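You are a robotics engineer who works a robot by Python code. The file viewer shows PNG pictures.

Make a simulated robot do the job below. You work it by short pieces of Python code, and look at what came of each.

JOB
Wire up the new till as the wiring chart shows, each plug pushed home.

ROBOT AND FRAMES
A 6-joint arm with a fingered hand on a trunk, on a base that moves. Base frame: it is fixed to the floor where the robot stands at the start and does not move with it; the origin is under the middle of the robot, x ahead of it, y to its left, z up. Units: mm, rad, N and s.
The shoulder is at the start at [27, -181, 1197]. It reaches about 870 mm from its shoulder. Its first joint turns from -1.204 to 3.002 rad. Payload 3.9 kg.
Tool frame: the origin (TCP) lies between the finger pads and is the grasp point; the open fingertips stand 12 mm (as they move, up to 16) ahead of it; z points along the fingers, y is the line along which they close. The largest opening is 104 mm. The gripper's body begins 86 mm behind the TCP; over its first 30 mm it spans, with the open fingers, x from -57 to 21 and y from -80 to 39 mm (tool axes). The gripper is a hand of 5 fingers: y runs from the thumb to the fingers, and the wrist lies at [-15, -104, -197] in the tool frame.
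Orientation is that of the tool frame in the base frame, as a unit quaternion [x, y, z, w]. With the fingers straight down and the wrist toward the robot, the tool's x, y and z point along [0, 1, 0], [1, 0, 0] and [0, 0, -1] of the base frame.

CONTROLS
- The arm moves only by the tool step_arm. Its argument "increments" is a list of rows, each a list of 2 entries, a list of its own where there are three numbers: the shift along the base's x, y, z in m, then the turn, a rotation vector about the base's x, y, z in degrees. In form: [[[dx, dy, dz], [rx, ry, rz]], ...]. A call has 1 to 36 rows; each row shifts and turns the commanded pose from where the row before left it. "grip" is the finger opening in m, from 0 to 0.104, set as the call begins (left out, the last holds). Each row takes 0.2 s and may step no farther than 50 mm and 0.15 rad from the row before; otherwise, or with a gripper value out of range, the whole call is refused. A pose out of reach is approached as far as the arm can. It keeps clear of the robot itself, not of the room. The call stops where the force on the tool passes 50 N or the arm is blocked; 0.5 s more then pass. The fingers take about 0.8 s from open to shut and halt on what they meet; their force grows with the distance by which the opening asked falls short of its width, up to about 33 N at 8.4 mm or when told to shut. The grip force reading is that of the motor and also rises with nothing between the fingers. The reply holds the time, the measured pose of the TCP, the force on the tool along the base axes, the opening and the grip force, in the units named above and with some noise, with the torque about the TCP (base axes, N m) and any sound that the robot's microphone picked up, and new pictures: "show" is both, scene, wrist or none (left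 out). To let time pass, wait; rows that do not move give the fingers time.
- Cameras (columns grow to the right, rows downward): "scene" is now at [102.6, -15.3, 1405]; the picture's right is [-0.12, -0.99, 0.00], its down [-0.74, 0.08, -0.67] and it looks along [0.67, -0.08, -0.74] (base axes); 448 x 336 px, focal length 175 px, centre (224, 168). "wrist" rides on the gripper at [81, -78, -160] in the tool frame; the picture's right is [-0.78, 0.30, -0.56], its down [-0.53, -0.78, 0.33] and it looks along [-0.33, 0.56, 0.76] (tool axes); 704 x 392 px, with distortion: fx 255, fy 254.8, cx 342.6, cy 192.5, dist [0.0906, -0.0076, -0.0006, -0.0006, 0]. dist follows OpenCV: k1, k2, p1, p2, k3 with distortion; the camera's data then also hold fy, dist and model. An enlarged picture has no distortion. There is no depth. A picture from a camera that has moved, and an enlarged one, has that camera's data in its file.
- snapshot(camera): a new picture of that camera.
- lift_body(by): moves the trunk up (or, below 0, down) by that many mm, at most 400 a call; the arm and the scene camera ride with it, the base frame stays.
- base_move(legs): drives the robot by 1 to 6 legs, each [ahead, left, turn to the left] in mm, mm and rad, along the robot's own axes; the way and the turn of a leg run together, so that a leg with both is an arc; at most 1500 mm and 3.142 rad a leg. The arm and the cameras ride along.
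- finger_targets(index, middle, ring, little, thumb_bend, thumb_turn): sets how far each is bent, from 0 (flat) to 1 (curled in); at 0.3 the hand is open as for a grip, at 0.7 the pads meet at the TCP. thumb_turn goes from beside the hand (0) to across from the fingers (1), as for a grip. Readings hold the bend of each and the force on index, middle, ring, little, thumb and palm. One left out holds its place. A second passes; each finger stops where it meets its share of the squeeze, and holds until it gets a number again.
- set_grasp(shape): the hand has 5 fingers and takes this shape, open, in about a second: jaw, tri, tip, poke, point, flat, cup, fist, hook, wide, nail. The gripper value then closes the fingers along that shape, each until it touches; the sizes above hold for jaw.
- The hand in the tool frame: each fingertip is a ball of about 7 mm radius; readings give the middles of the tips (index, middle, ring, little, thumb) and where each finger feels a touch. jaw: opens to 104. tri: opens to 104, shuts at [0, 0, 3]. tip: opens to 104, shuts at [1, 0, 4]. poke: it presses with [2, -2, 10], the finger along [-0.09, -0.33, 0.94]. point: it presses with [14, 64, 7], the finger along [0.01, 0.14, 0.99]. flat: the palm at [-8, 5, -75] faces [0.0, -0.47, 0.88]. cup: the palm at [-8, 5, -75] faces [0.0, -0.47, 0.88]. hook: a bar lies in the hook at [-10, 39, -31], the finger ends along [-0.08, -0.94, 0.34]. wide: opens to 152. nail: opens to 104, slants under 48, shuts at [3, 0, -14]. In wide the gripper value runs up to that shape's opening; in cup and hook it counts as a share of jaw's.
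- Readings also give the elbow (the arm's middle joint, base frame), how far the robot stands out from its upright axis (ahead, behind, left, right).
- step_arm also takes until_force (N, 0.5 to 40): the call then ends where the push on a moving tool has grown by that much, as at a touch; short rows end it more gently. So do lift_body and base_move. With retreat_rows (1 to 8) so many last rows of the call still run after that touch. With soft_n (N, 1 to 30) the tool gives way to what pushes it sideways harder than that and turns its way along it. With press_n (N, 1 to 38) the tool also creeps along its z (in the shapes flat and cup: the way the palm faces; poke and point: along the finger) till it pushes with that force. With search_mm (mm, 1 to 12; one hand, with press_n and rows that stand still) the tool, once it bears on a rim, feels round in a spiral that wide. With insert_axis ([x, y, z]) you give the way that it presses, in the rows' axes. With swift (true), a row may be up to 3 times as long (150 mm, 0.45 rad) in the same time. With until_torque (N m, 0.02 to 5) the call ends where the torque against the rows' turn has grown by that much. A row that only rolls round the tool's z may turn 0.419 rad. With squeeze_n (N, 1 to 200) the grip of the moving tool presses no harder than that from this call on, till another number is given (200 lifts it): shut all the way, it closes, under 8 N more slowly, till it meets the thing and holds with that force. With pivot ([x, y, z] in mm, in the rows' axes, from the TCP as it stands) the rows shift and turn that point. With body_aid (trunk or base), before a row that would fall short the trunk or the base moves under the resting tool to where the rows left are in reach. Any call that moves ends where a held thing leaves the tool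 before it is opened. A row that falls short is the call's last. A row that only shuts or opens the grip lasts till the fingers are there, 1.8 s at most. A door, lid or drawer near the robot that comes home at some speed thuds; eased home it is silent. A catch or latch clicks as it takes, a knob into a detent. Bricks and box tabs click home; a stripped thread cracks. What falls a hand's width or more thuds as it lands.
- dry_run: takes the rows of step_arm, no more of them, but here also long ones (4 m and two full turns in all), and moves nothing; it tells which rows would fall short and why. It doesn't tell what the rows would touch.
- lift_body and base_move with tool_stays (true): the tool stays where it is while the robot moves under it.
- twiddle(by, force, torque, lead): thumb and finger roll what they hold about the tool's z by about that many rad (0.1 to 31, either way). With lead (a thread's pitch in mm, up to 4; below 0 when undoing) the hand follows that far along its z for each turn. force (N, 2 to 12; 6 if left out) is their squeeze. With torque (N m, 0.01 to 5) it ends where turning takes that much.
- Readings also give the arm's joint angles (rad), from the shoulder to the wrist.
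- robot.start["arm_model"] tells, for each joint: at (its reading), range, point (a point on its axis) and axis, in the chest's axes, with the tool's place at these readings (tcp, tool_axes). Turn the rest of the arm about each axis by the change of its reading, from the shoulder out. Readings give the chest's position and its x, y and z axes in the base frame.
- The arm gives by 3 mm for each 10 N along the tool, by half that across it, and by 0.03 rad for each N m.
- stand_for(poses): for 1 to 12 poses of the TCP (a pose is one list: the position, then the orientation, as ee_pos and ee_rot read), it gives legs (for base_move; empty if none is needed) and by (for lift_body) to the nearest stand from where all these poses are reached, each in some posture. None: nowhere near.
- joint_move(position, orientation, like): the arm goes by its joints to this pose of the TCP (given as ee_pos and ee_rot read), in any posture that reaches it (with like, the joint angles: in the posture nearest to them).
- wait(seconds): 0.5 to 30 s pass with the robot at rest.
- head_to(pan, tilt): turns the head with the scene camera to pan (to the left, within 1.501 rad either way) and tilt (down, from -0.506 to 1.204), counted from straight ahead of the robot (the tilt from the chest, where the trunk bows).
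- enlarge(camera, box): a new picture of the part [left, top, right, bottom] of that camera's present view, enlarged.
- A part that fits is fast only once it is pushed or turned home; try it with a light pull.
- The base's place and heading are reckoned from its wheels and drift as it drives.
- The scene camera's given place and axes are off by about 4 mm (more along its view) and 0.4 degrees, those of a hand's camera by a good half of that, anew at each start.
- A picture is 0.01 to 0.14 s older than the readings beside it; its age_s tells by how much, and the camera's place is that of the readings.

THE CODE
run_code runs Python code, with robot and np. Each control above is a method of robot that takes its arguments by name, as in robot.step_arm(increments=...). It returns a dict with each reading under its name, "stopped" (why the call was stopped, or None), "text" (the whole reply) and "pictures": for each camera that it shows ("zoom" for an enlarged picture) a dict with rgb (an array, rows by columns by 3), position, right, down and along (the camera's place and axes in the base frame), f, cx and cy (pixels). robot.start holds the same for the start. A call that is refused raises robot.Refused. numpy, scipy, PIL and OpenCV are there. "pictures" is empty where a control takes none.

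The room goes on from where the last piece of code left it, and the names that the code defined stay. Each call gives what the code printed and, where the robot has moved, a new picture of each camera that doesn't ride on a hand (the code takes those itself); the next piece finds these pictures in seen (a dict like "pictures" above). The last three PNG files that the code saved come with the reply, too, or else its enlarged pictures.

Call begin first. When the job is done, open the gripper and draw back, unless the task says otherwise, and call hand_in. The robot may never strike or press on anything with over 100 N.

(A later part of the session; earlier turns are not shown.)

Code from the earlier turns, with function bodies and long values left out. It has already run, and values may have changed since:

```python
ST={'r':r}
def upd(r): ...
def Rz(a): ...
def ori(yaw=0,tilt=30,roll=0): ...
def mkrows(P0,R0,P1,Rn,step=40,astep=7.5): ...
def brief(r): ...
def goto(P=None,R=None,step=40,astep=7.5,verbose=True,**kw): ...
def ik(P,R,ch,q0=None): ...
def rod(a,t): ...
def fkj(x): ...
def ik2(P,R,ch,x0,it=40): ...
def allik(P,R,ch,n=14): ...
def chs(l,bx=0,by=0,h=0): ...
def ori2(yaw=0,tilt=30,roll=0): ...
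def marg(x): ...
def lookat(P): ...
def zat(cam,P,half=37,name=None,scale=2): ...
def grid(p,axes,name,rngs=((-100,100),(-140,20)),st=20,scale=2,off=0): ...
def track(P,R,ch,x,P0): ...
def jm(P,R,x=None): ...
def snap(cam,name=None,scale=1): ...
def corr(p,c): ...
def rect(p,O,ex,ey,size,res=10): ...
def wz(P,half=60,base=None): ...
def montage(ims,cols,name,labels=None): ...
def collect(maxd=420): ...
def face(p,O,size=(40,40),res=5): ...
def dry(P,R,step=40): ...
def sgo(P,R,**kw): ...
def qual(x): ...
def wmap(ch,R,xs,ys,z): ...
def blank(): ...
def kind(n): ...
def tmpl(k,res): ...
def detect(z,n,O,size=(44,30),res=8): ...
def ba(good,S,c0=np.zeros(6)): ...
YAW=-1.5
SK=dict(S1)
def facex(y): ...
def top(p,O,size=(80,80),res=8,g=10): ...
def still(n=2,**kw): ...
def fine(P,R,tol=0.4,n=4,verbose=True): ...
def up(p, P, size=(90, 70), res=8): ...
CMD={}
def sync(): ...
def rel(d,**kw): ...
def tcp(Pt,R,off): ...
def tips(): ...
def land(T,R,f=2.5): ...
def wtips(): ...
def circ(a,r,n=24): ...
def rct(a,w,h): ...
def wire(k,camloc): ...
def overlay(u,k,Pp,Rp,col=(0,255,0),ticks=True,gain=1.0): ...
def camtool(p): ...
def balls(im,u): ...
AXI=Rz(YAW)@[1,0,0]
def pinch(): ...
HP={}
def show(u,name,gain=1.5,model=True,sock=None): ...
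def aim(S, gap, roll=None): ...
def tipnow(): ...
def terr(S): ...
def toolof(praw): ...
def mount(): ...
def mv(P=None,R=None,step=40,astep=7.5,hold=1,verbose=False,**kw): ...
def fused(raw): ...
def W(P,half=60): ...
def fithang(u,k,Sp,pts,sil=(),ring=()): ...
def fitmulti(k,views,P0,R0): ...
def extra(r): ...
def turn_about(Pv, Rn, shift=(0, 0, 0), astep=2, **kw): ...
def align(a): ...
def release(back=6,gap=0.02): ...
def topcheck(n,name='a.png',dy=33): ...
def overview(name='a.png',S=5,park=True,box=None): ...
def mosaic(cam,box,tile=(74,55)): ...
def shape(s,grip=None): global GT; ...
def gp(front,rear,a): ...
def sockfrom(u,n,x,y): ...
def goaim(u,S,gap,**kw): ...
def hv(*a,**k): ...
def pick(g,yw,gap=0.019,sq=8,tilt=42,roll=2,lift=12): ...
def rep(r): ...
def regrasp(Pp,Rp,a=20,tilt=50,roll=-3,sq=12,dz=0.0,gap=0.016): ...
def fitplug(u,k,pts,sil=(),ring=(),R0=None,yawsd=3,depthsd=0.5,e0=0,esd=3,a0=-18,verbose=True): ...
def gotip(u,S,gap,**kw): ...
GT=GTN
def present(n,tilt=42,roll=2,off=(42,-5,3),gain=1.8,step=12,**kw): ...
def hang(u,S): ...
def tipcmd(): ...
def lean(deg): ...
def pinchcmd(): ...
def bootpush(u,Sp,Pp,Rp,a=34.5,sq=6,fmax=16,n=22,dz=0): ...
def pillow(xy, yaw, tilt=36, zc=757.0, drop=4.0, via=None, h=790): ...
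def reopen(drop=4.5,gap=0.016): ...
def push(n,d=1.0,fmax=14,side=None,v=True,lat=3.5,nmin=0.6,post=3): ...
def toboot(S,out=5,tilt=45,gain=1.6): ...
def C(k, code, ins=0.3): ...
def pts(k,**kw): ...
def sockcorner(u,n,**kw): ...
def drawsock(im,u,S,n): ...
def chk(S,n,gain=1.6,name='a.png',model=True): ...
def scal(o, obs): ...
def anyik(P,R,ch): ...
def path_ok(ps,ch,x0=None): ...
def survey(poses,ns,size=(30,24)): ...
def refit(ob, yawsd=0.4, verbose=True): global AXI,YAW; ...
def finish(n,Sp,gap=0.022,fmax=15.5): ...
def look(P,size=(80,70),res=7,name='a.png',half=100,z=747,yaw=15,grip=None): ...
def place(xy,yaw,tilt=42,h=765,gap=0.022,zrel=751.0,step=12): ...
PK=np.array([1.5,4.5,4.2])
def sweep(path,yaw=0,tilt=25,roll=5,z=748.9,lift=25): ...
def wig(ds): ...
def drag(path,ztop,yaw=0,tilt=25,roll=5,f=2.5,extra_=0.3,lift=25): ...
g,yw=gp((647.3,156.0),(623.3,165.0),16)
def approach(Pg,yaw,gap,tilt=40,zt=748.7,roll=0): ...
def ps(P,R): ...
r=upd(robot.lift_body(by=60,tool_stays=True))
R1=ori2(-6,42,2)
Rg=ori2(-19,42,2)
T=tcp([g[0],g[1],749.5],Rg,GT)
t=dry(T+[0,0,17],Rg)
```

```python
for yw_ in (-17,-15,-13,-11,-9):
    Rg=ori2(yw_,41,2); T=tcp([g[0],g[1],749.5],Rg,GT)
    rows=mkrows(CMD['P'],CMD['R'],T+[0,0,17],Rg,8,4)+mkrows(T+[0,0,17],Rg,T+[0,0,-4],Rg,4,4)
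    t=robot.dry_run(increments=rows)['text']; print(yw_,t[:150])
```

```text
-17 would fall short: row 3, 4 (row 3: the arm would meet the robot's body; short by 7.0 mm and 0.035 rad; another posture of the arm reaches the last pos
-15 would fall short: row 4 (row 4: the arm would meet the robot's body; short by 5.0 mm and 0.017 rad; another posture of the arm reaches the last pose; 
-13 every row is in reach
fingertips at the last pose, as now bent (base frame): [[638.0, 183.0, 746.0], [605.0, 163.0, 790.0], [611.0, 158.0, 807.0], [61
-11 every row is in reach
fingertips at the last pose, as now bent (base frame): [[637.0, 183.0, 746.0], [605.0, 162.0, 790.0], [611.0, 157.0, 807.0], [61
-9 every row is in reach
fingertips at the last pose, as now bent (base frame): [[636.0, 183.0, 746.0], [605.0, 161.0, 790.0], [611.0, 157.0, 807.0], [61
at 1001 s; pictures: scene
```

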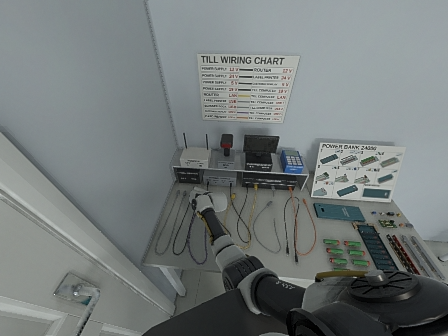

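```python
Rg=ori2(-13,41,2); T=tcp([g[0],g[1],749.5],Rg,GT)
mv(T+[0,0,17],Rg,step=8,astep=4); mv(T+[0,0,15],Rg); land(T,Rg); u=hv('a.png')
```

```text
landed [-0.39 -0.84 -0.23] tips [637.74 181.71 749.48] [627.76 139.64 749.98]
at 1006 s; pictures: scene, a.png
```

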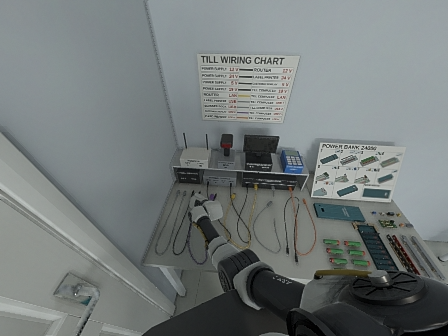

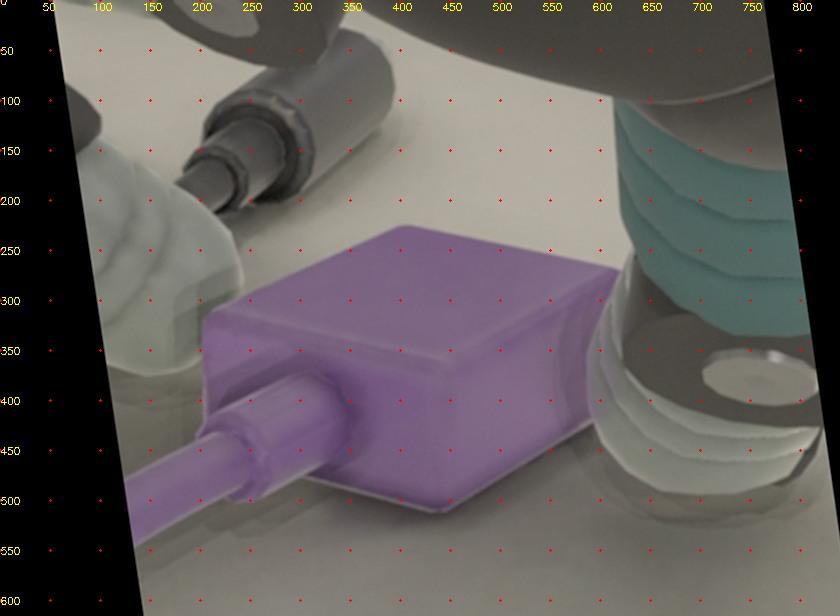

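```python
r=still(2,press_n=2,insert_axis=[0,0,-1])
r=still(7,grip=0.0,squeeze_n=14,press_n=2,insert_axis=[0,0,-1]); rep(r); u0=hv()
sync(); r=rel([0,0,8],step=4); rep(r)
R1=ori2(-3,41,2); G=pinchcmd(); r=mv(tcp(G+[4,0,22],R1,GT),R1,step=5,astep=3); rep(r); u1=hv()
montage([show(x,None,model=False,gain=1.3) for x in (u0,u1)],2,'a.png')
```

```text
pos [629.5, 161.8, 751.0] F [-0.36, -0.09, 2.06] gap 15.9 ff [13.0, 0.1, 0.0, 0.0, 14.9] mid [632.15 161.42 748.56] touch: [[0.1, 11.5, 3.2], -, -, -, [-1.0, -11.1, 3.9]] 
pos [629.0, 162.9, 757.1] F [-1.1, -0.7, -0.1] gap 15.9 ff [5.4, 0.0, 0.1, 0.0, 5.4] mid [631.25 162.73 754.41] touch: [[1.3, 10.7, 4.5], -, -, -, [0.7, -11.1, 2.6]] 
pos [634.5, 162.6, 780.8] F [-0.5, -0.7, -0.2] gap 17.5 ff [5.7, 0.0, 0.0, 0.0, 5.7] mid [636.72 162.83 778.09] touch: [[0.9, 11.6, 4.1], -, -, -, [-1.1, -10.1, 3.2]]
at 1013 s; pictures: scene, a.png
```

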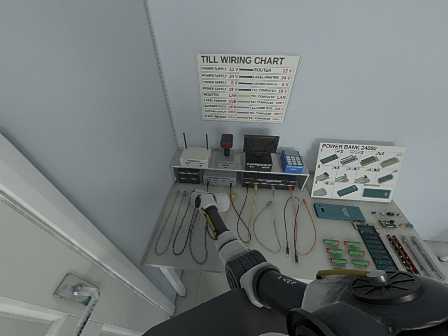

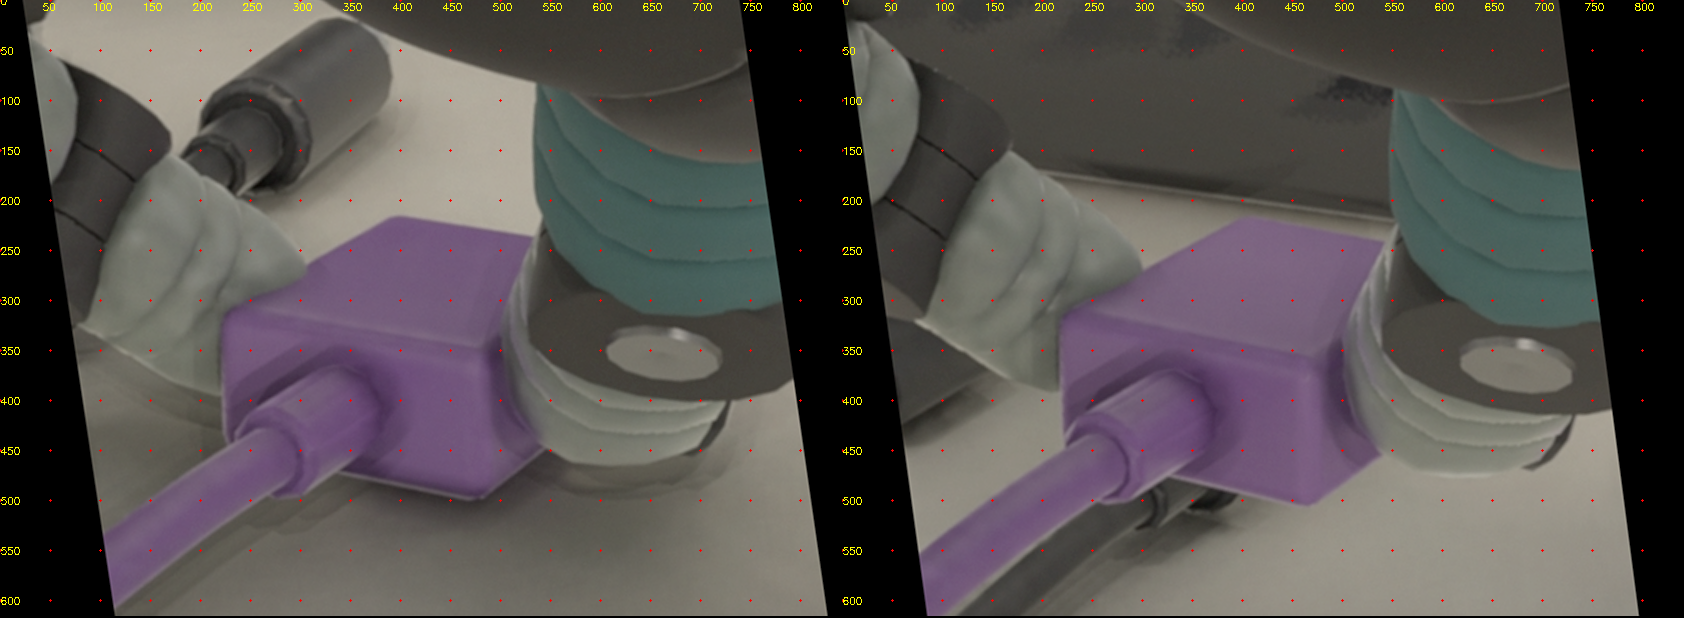

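```python
R1=ori2(0,42,2)
r=mv(tcp([680,110,812],R1,GT),R1,step=12); rep(r)
r=upd(robot.lift_body(by=-172,tool_stays=True)); print(brief(r),r['chest position']); sync()
Ri=ori2(YAW,42,2)
for y in (-100,-200,-279):
    for x in (690,705,717): print(x,y,dry(tcp([x,y,800],Ri,GT),Ri)[:90])
print(dry(tcp([745,-275,770],Ri,GT),Ri)[:200])
```

```text
pos [679.1, 108.8, 815.9] F [0.4, 0.8, -0.3] gap 17.2 ff [5.3, 0.1, 0.1, 0.0, 5.3] mid [681.72 108.84 813.41] touch: [[0.4, 10.9, 3.5], -, -, -, [-1.1, -10.2, 3.2]] 
pos [679.5, 109.0, 816.4] F [-0.5, 0.4, 0.2] T [-0.01, 0.0, -0.01] gap 18.6 ff [6.1, 0.1, 0.0, 0.0, 6.0, 0.0] | touch: [[1.3, 9.9, 2.4], -, -, -, [0.4, -11.2, 3.0]] [13.7, 14.4, 1142.2]
690 -100 every row is in reach
705 -100 every row is in reach
717 -100 every row is in reach
690 -200 every row is in reach
705 -200 every row is in reach
717 -200 every row is in reach
690 -279 every row is in reach
705 -279 every row is in reach
717 -279 every row is in reach
every row is in reach
at 1018 s; pictures: scene
```

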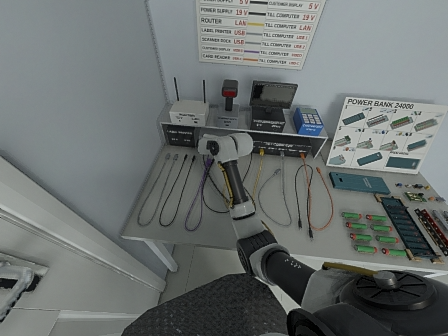

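```python
r=mv(tcp([695,-100,812],Ri,GT),Ri,step=14); rep(r)
r=mv(tcp([700,-279,808],Ri,GT),Ri,step=14); rep(r)
u=present('TVID',tilt=42,off=(42,-4,2),step=8)
```

```text
pos [693.4, -98.7, 814.2] F [-0.6, -0.4, -0.6] gap 18.6 ff [6.0, 0.0, 0.1, 0.1, 6.0] mid [694.8  -99.65 811.48] touch: [[0.9, 10.2, 3.1], -, -, -, [0.1, -12.2, 2.4]] 
pos [698.8, -279.1, 808.8] F [0.9, -0.5, -0.3] gap 19.0 ff [6.1, 0.1, 0.0, 0.0, 6.0] mid [ 700.2  -280.04  806.08] touch: [[1.1, 9.9, 3.3], -, -, -, [0.1, -11.4, 3.2]] 
pos [714.4, -275.2, 773.8] F [-0.2, 0.1, -0.5] gap 19.0 ff [6.0, 0.0, 0.0, 0.0, 5.9] mid [ 715.8  -276.15  771.08] touch: [[1.2, 10.8, 3.4], -, -, -, [0.1, -11.3, 2.7]]
at 1027 s; pictures: scene, a.png
```

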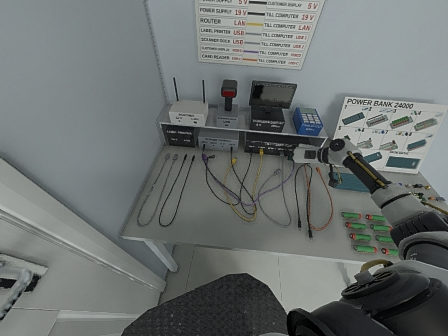

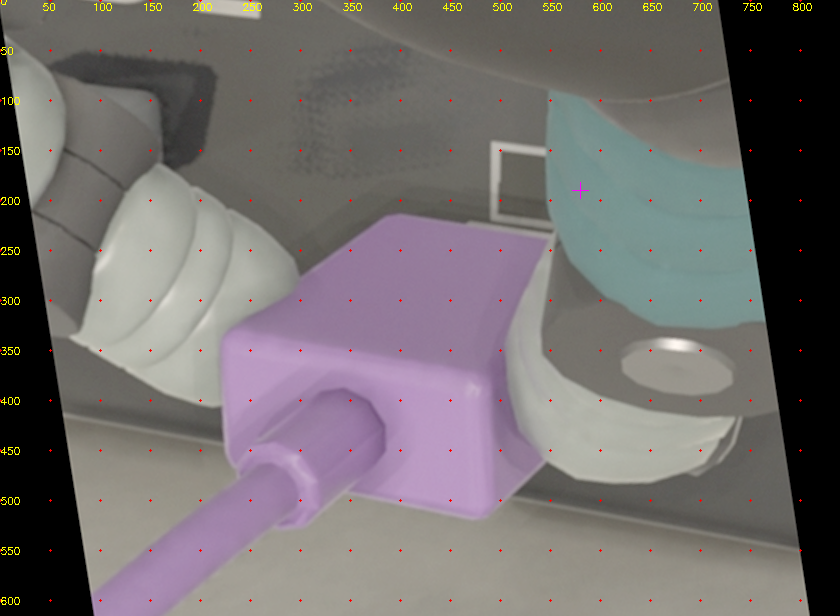

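```python
Pp,Rp=fitplug(u,'vid',pts('vid',rtl=(224,330),rtr=(485,372),rbr=(486,518),ftl=(392,212),Ttl=(468,221),boot=(278,486)),e0=1.5,a0=-16)
S=sockcorner(u,'TVID',tl=(491,140),bl=(490,221))
im0=drawsock(show(u,None,gain=1.6),u,S,'TVID')
r=goaim(u,S,3); rep(r); u=hv(); im1=drawsock(show(u,None,gain=1.6),u,S,'TVID'); montage([im0,im1],2,'a.png')
P,R=u['tool']; print('tip',P+R@(HP['P']+HP['R']@[9,0,0])-S)
```

```text
plug front [ 734.59 -278.31  768.4 ] ypr [-2.14  3.24  0.44] pinch in plug [-18.06   0.15   3.81] res [-0.5  0.  -0.1  1.  -0.  -0.2 -1.6  0.1  1.4 -0.2  0.7 -0.8]
socket [[ 0.    0.09 -0.03]
 [ 0.    0.12 -0.31]]
pos [727.0, -270.6, 774.9] F [-0.4, 0.9, -0.2] gap 19.0 ff [6.0, 0.0, 0.0, 0.0, 5.9] mid [ 728.27 -271.53  772.11] touch: [[1.2, 9.6, 2.6], -, -, -, [-0.2, -11.5, 2.5]] 
tip [-3.88  1.75 -0.03]
at 1029 s; pictures: scene, a.png
```

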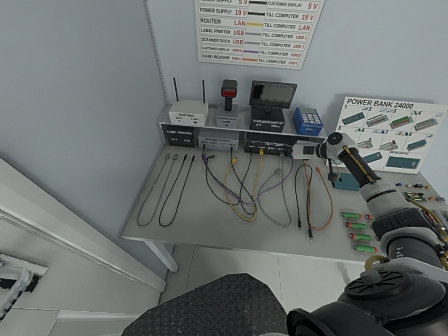

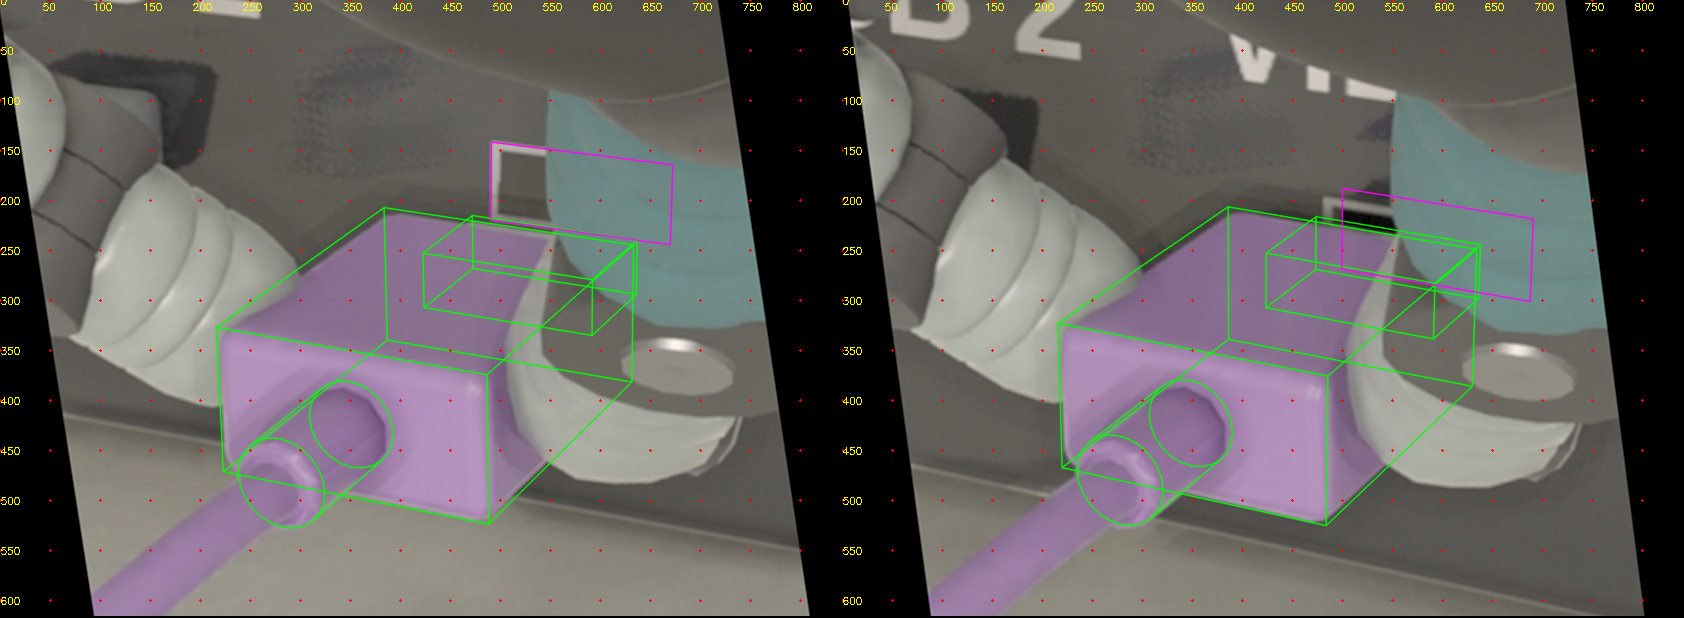

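```python
S2=sockcorner(u,'TVID',tl=(482,197)); P,R=u['tool']; print('tip',P+R@(HP['P']+HP['R']@[9,0,0])-S2)
r=goaim(u,S2,1.5); u=chk(S2,'TVID')
sn=push(20,d=1.0,fmax=16); rep(ST['r']); u1=hv(); montage([show(x,None,model=True,gain=1.6) for x in (u,u1)],2,'a.png')
```

```text
socket [[ 0.    1.68 -1.16]]
tip [-3.88  0.18  0.96]
1: x732 F(-2.9 0.5 -0.0) N12/11 | 2: x733 F(-4.8 0.6 0.3) N13/12 | 3: x732 F(-5.7 0.5 0.5) N13/13 | 4: x732 F(-6.6 0.2 0.2) N13/13 | 5: x734 F(-7.4 -0.1 0.5) N13/14 | 6: x734 F(-8.3 -0.3 0.9) N13/14 | 7: x736 F(-10.1 -0.6 1.1) N13/14 | 8: x736 F(-10.0 -0.9 1.1) N13/14 | 9: x735 F(-11.6 -0.7 1.4) N13/15 | 10: x737 F(-9.2 -0.4 0.6) N13/14 ['heard: snap'] | 11: x739 F(-9.4 -0.6 1.1) N13/14 | 12: x739 F(-9.4 -0.9 1.3) N13/14 | 13: x740 F(-11.4 -0.5 0.2) N14/15
pos [740.1, -273.5, 776.0] F [-11.42, -0.45, 0.18] gap 17.5 ff [13.6, 0.1, 0.0, 0.0, 14.8] mid [ 742.44 -274.48  773.56] touch: [[-0.3, 10.6, 3.2], -, -, -, [-1.7, -10.9, 2.8]]
at 1043 s; pictures: scene, a.png
```

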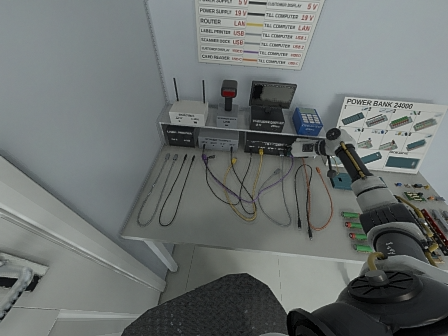

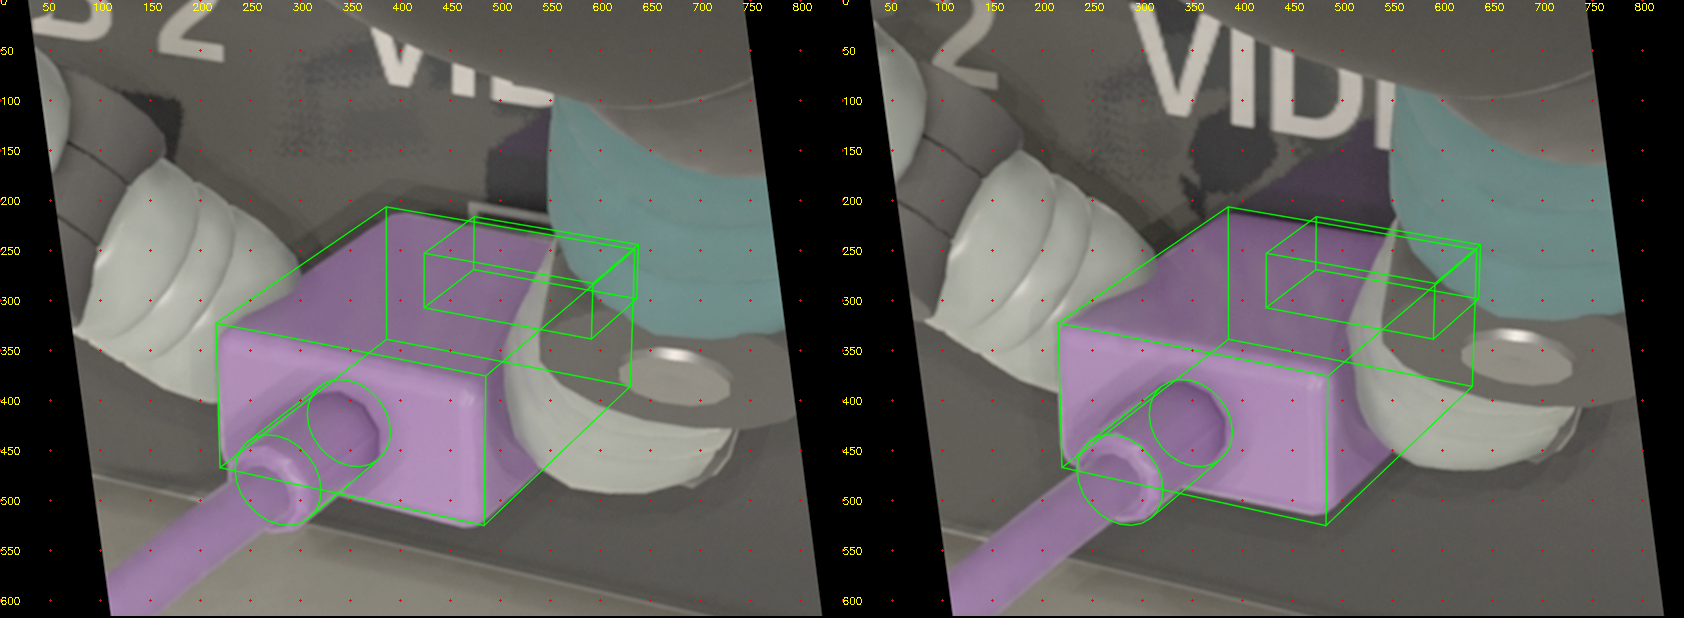

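```python
push(4,d=1.0,fmax=15); r=rel(-AXI*4.5,step=2); rep(r); release(back=0.5,gap=0.032)
R_=ori2(0,20); T=np.array([SK['TVID'][0]-44,SK['TVID'][1]+33,SK['TVID'][2]+60]); print(dry(T,R_))
u=topcheck('TVID','a.png')
```

```text
1: x740 F(-13.6 -0.8 1.7) N14/15 | 2: x741 F(-13.9 -0.4 0.8) N15/16 | 3: x741 F(-14.9 -0.8 2.1) N15/16 | 4: x742 F(-15.1 -0.5 2.6) N15/16
pos [742.2, -271.9, 776.0] F [-7.7, -1.3, 0.1] gap 17.9 ff [12.9, 0.1, 0.0, 0.0, 14.2] mid [ 743.82 -273.76  773.31] touch: [[1.0, 8.5, 2.7], -, -, -, [-1.7, -11.6, 2.9]] 
every row is in reach
at 1054 s; pictures: scene, a.png
```

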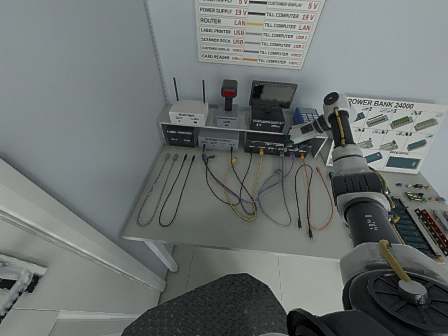

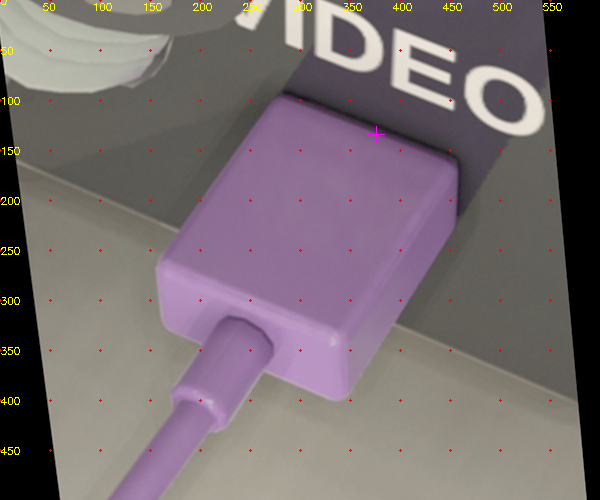

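```python
x=overview(S=6)
```

```text
at 1056 s; pictures: scene, a.png
```

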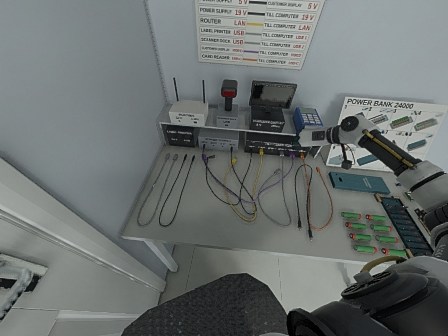

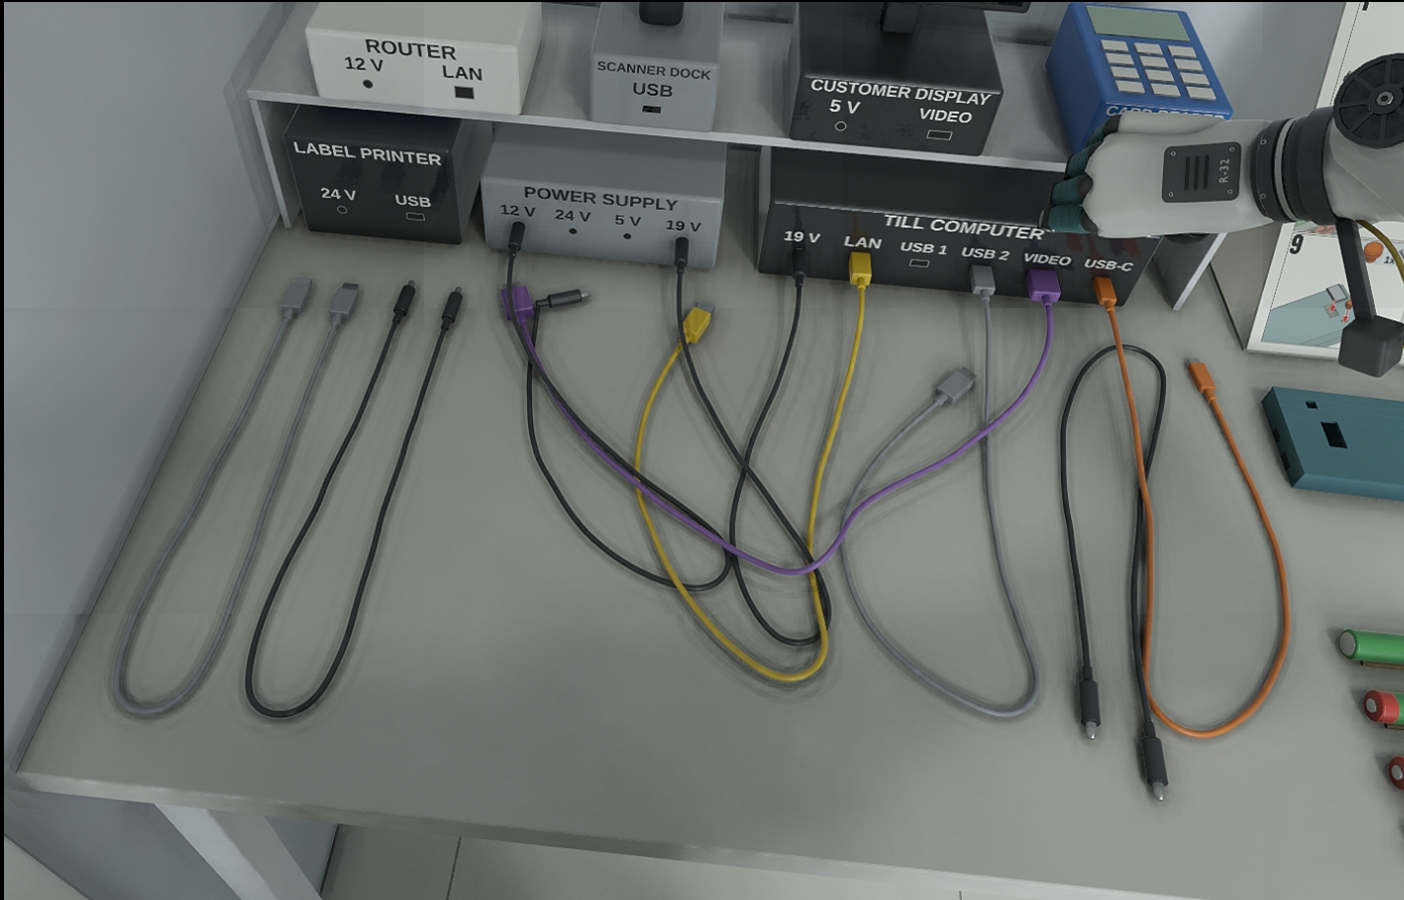

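```python
mv([690,0,850],ori2(15,20))
p=look([680,110],size=(190,130),res=5,half=170)
```

```text
at 1060 s; pictures: scene, a.png
```

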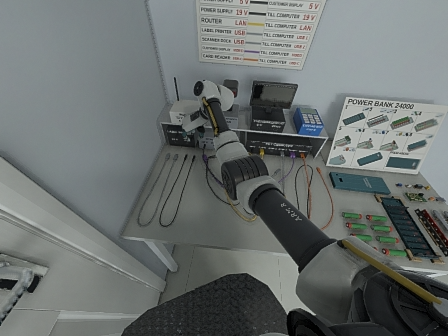

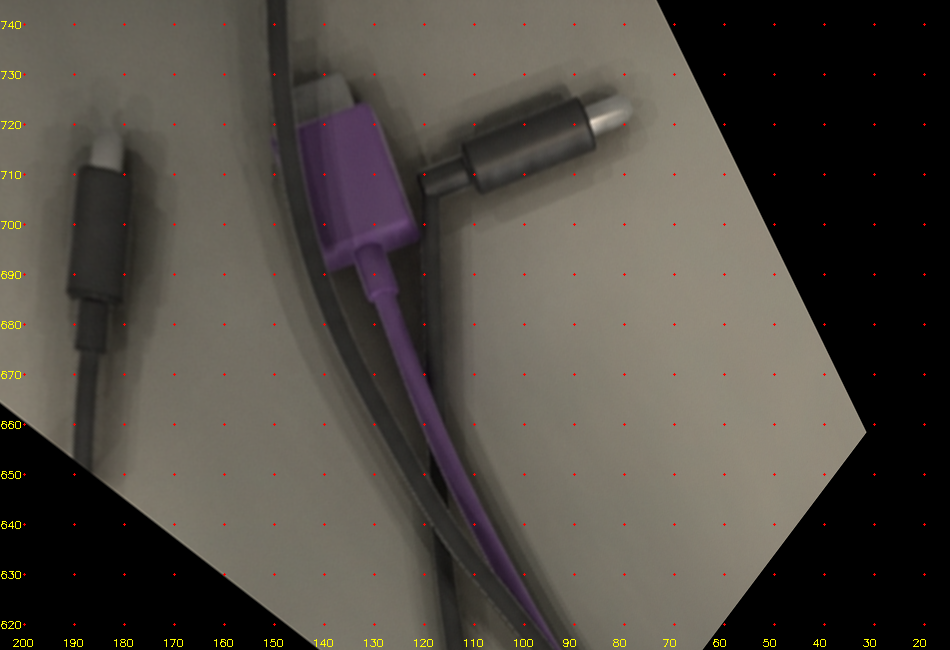

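```python
mv([700,120,840],ori2(0,18,0)); upd(robot.set_grasp(shape='poke')); sync()
sweep([(727,116),(708,110),(690,98),(675,80)],tilt=22,roll=0)
p=look([680,110],size=(190,130),res=5,half=170)
```

```text
landed [728.29 116.99 749.44] [0.1, 0.4, 1.1]
[709.88 112.   747.84] [-0.1, -0.4, 0.2] None
[689.68  97.5  751.64] [0.6, -0.5, 0.9] None
[674.98  80.   750.04] [0.1, 0.6, 0.4] None
at 1077 s; pictures: scene, a.png
```

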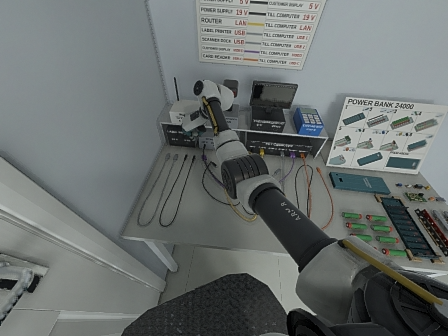

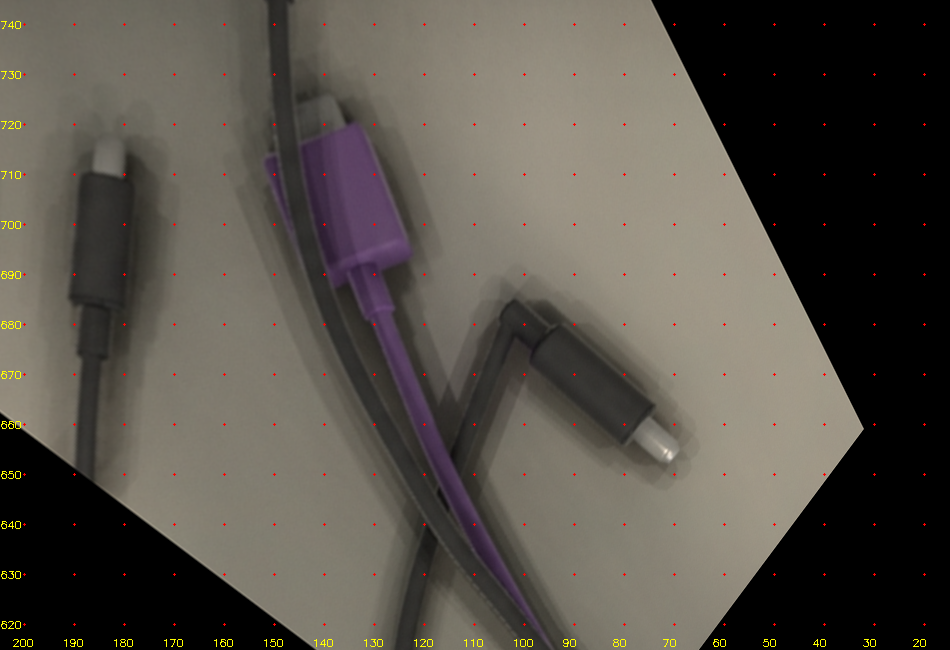

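```python
sweep([(731,123),(715,130),(700,138),(684,146)],tilt=22,roll=0,lift=0)
R=CMD['R']; T=tcp([700,125,752],R,PK); mv(T,R,step=8); rel([0,0,35],step=12)
p=look([680,120],size=(190,130),res=5,half=170)
```

```text
landed [731.49 122.9  748.24] [-0.9, 0.2, 1.4]
[715.68 130.   746.94] [0.4, -0.3, 0.4] None
[699.58 137.1  749.44] [-0.1, -0.3, -0.8] None
[685.08 146.3  749.64] [0.7, -0.2, 0.5] None
at 1091 s; pictures: scene, a.png
```

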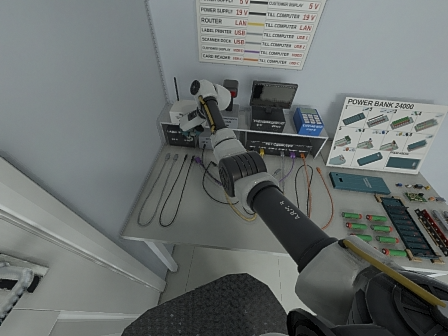

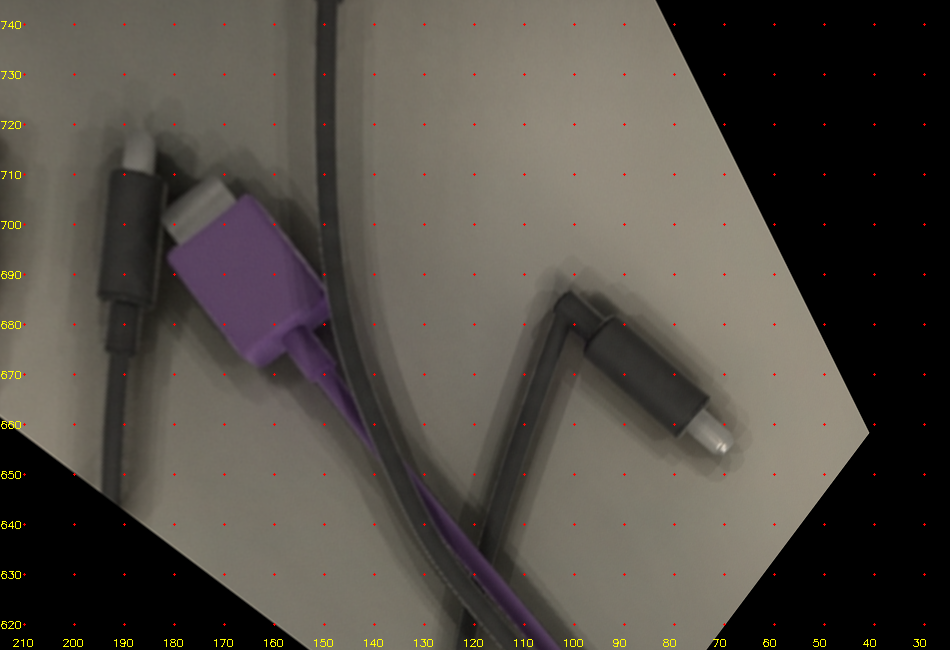

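```python
R=ori2(0,22,0)
for q in ([712,160,800],[712,160,775],[711,159,763]): mv(tcp(q,R,PK),R,step=12)
for q in ([700,142,762],[686,124,761],[676,118,760]): r=mv(tcp(q,R,PK),R,step=6); print(r['wrist_force'])
mv(tcp([682,132,764],R,PK),R,step=6); rel([0,0,40],step=12)
p=look([680,140],size=(150,130),res=5,half=170,name='b.png')
p=look([680,-35],size=(170,130),res=5,half=170)
```

```text
[1.5, 0.0, -0.6]
[0.1, 0.4, -0.4]
[0.9, 0.4, 0.7]
at 1105 s; pictures: scene, b.png, a.png
```

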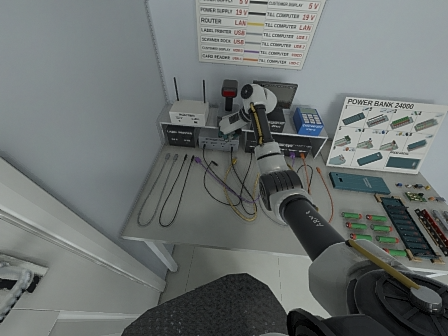

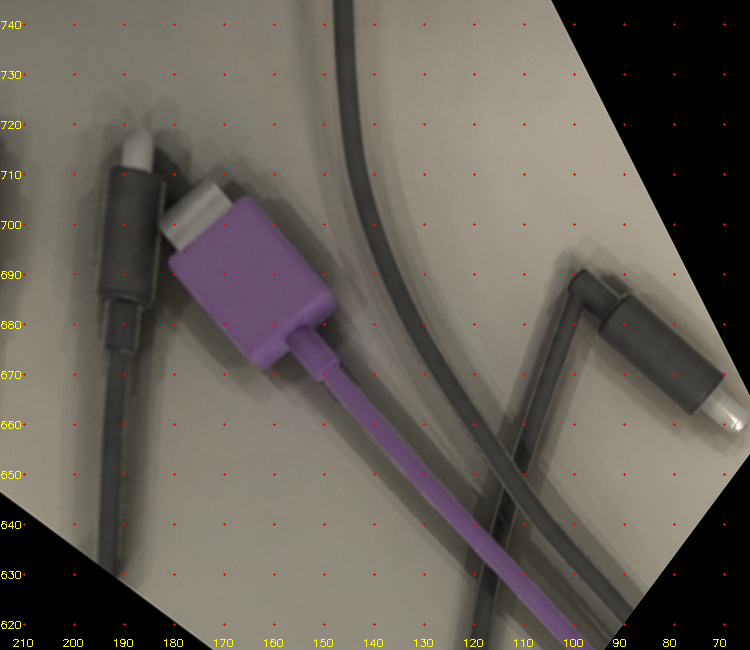

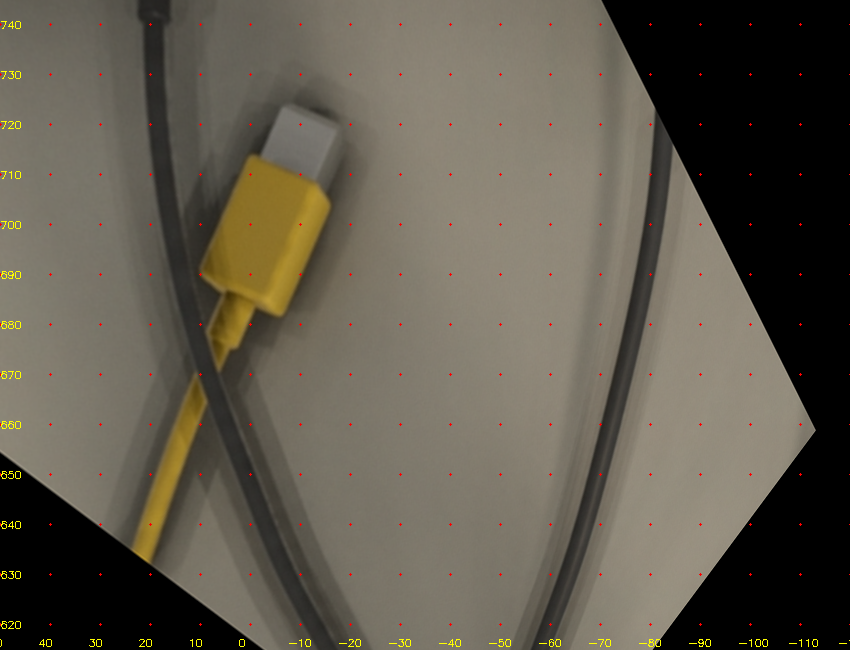

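```python
mv([690,160,830],ori2(25,30,2)); shape('tip',0.027); sync()
g,yw=gp((697.1,171.2),(677.3,154.4),16); print(g,yw)
T,Rg=approach(g,yw-2,0.027,tilt=38,roll=2,zt=749.5); land(T,Rg); u=hv('a.png')
```

```text
[684.9  160.85] 40.31410016049717
landed [-1.69  1.71  0.88] tips [671.21 179.72 750.23] [696.01 146.78 750.44]
at 1116 s; pictures: scene, a.png
```

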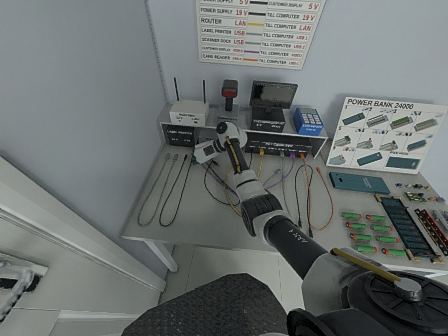

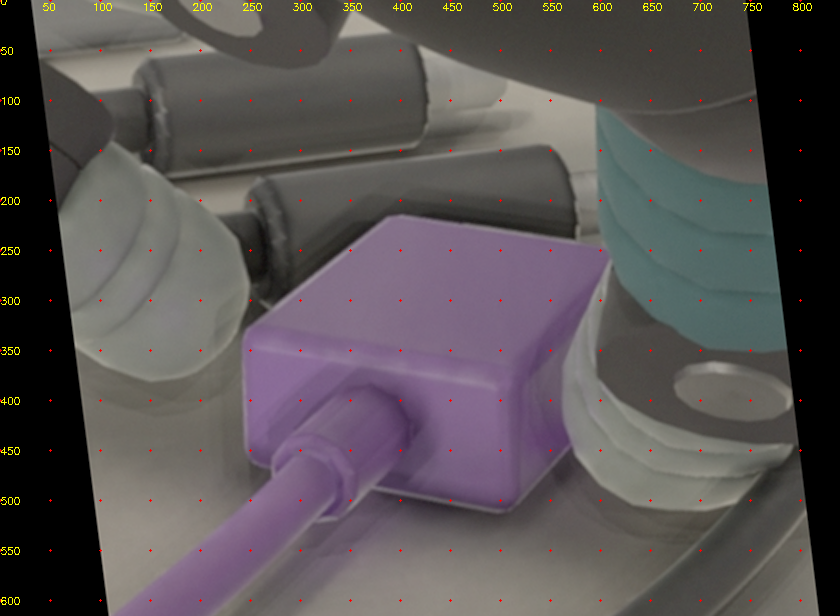

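```python
r=still(4,press_n=2.5,insert_axis=[0,0,-1]); rep(r)
r=still(7,grip=0.0,squeeze_n=14,press_n=2,insert_axis=[0,0,-1]); rep(r)
sync(); r=rel([0,0,10],step=4); rep(r)
R1=ori2(15,40,2); r=mv(tcp([672,165,830],R1,GT),R1,step=10,astep=4); rep(r)
R1=ori2(0,40,2); r=mv(tcp([685,-48,830],R1,GT),R1,step=14,astep=4); rep(r)
print(dry(tcp([690,-48,749],R1,GT),R1))
```

```text
pos [681.5, 162.3, 752.9] F [-0.69, 0.21, 2.42] gap 25.5 ff [0.0, 0.0, 0.0, 0.1, 1.2] mid [683.51 163.75 750.13] touch: [-, -, -, -, [4.2, -24.7, 11.5]] 
pos [681.6, 160.8, 752.1] F [-0.49, -0.42, 2.55] gap 10.2 ff [10.7, 0.0, 0.1, 0.1, 10.7] mid [685.25 160.36 749.34] touch: [[-0.5, 8.7, 4.6], -, -, -, [-1.1, -11.4, 2.4]] 
pos [682.8, 159.0, 761.6] F [-0.6, 0.5, -0.8] gap 10.7 ff [8.5, 0.0, 0.0, 0.0, 8.6] mid [686.07 158.16 757.91] touch: [[0.2, 9.3, 4.7], -, -, -, [-0.1, -12.3, 2.6]] 
pos [670.3, 165.1, 831.8] F [-0.1, -0.4, -0.3] gap 10.7 ff [8.5, 0.0, 0.1, 0.0, 8.4] mid [673.11 163.07 828.19] touch: [[-0.1, 9.8, 5.0], -, -, -, [-0.2, -11.7, 3.0]] 
pos [682.2, -49.3, 832.0] F [-0.3, 0.7, -1.0] gap 10.7 ff [8.4, 0.0, 0.1, 0.0, 8.3] mid [684.37 -51.95 828.35] touch: [[-0.7, 8.9, 5.0], -, -, -, [0.3, -12.3, 2.8]] 
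every row is in reach
at 1127 s; pictures: scene
```

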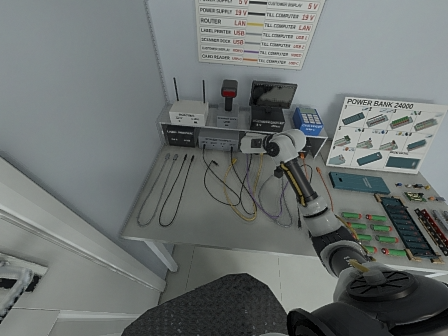

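```python
u0=hv()
r=mv(tcp([690,-47,765],R1,GT),R1,step=10); rep(r)
r=mv(tcp([690,-47,747],R1,GT),R1,step=3,until_force=2); rep(r); u1=hv()
r=still(5,grip=0.028); rel([0,0,25],step=10)
montage([show(x,None,model=False,gain=1.3) for x in (u0,u1)],2,'b.png')
x=overview(S=6)
```

```text
pos [687.9, -47.7, 767.6] F [0.1, -0.6, -1.0] gap 10.7 ff [8.3, 0.0, 0.1, 0.0, 8.3] mid [690.06 -50.37 763.96] touch: [[0.1, 8.4, 4.8], -, -, -, [-0.4, -12.5, 3.1]] 
pos [687.8, -46.0, 752.9] F [0.5, 0.2, 1.3] gap 11.7 ff [9.4, 0.1, 0.0, 0.0, 9.6] mid [690.93 -48.4  750.14] touch: [[0.2, 7.7, 4.2], -, -, -, [-1.4, -13.2, 2.8]] ["stopped in row 6: the force on the tool changed by as much as was asked; the commanded pose now lies on the row's line, as far along as the tool got"]
at 1137 s; pictures: scene, b.png, a.png
```

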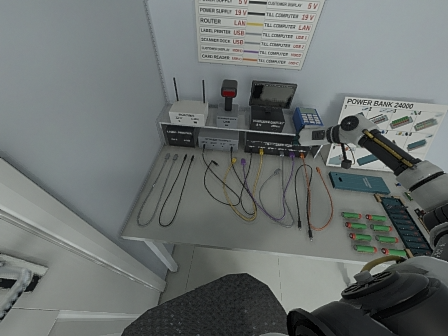

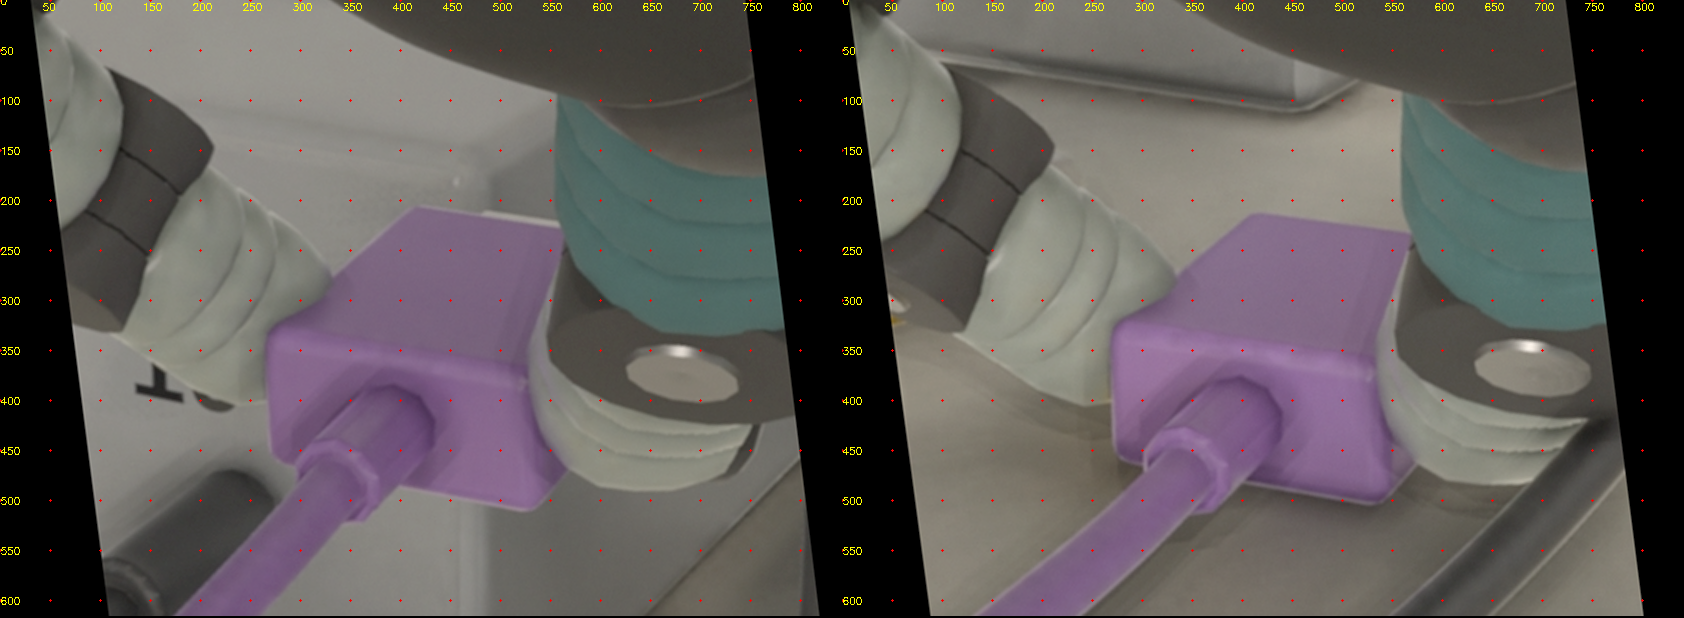

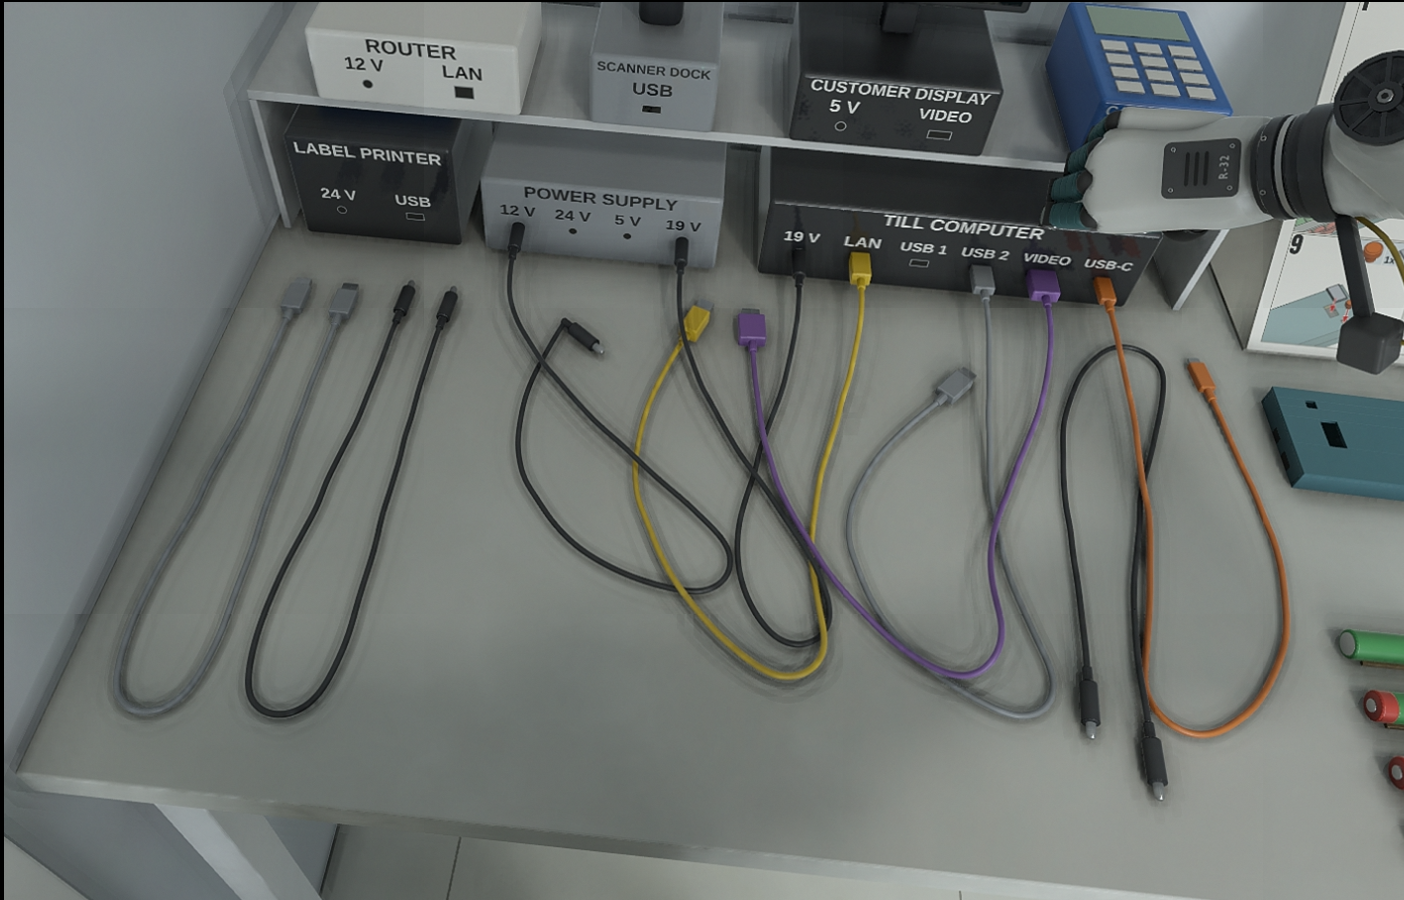

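```python
mv([680,0,850],ori2(10,20)); upd(robot.set_grasp(shape='poke')); sync()
p=look([680,85],size=(130,110),res=5,half=150,name='b.png')
sweep([(657,88),(668,77),(686,70),(704,74),(714,82)],tilt=22,roll=0)
p=look([690,85],size=(130,110),res=6,half=150)
```

```text
landed [656.76  87.4  747.94] [0.2, 0.7, 0.3]
[667.38  77.6  748.44] [0.0, 0.3, -0.1] None
[685.18  68.5  748.64] [0.0, 0.0, 0.5] None
[703.78  72.8  748.04] [1.0, 0.3, 0.7] None
[715.28  82.   747.94] [0.7, 1.1, 0.3] None
at 1156 s; pictures: scene, b.png, a.png
```

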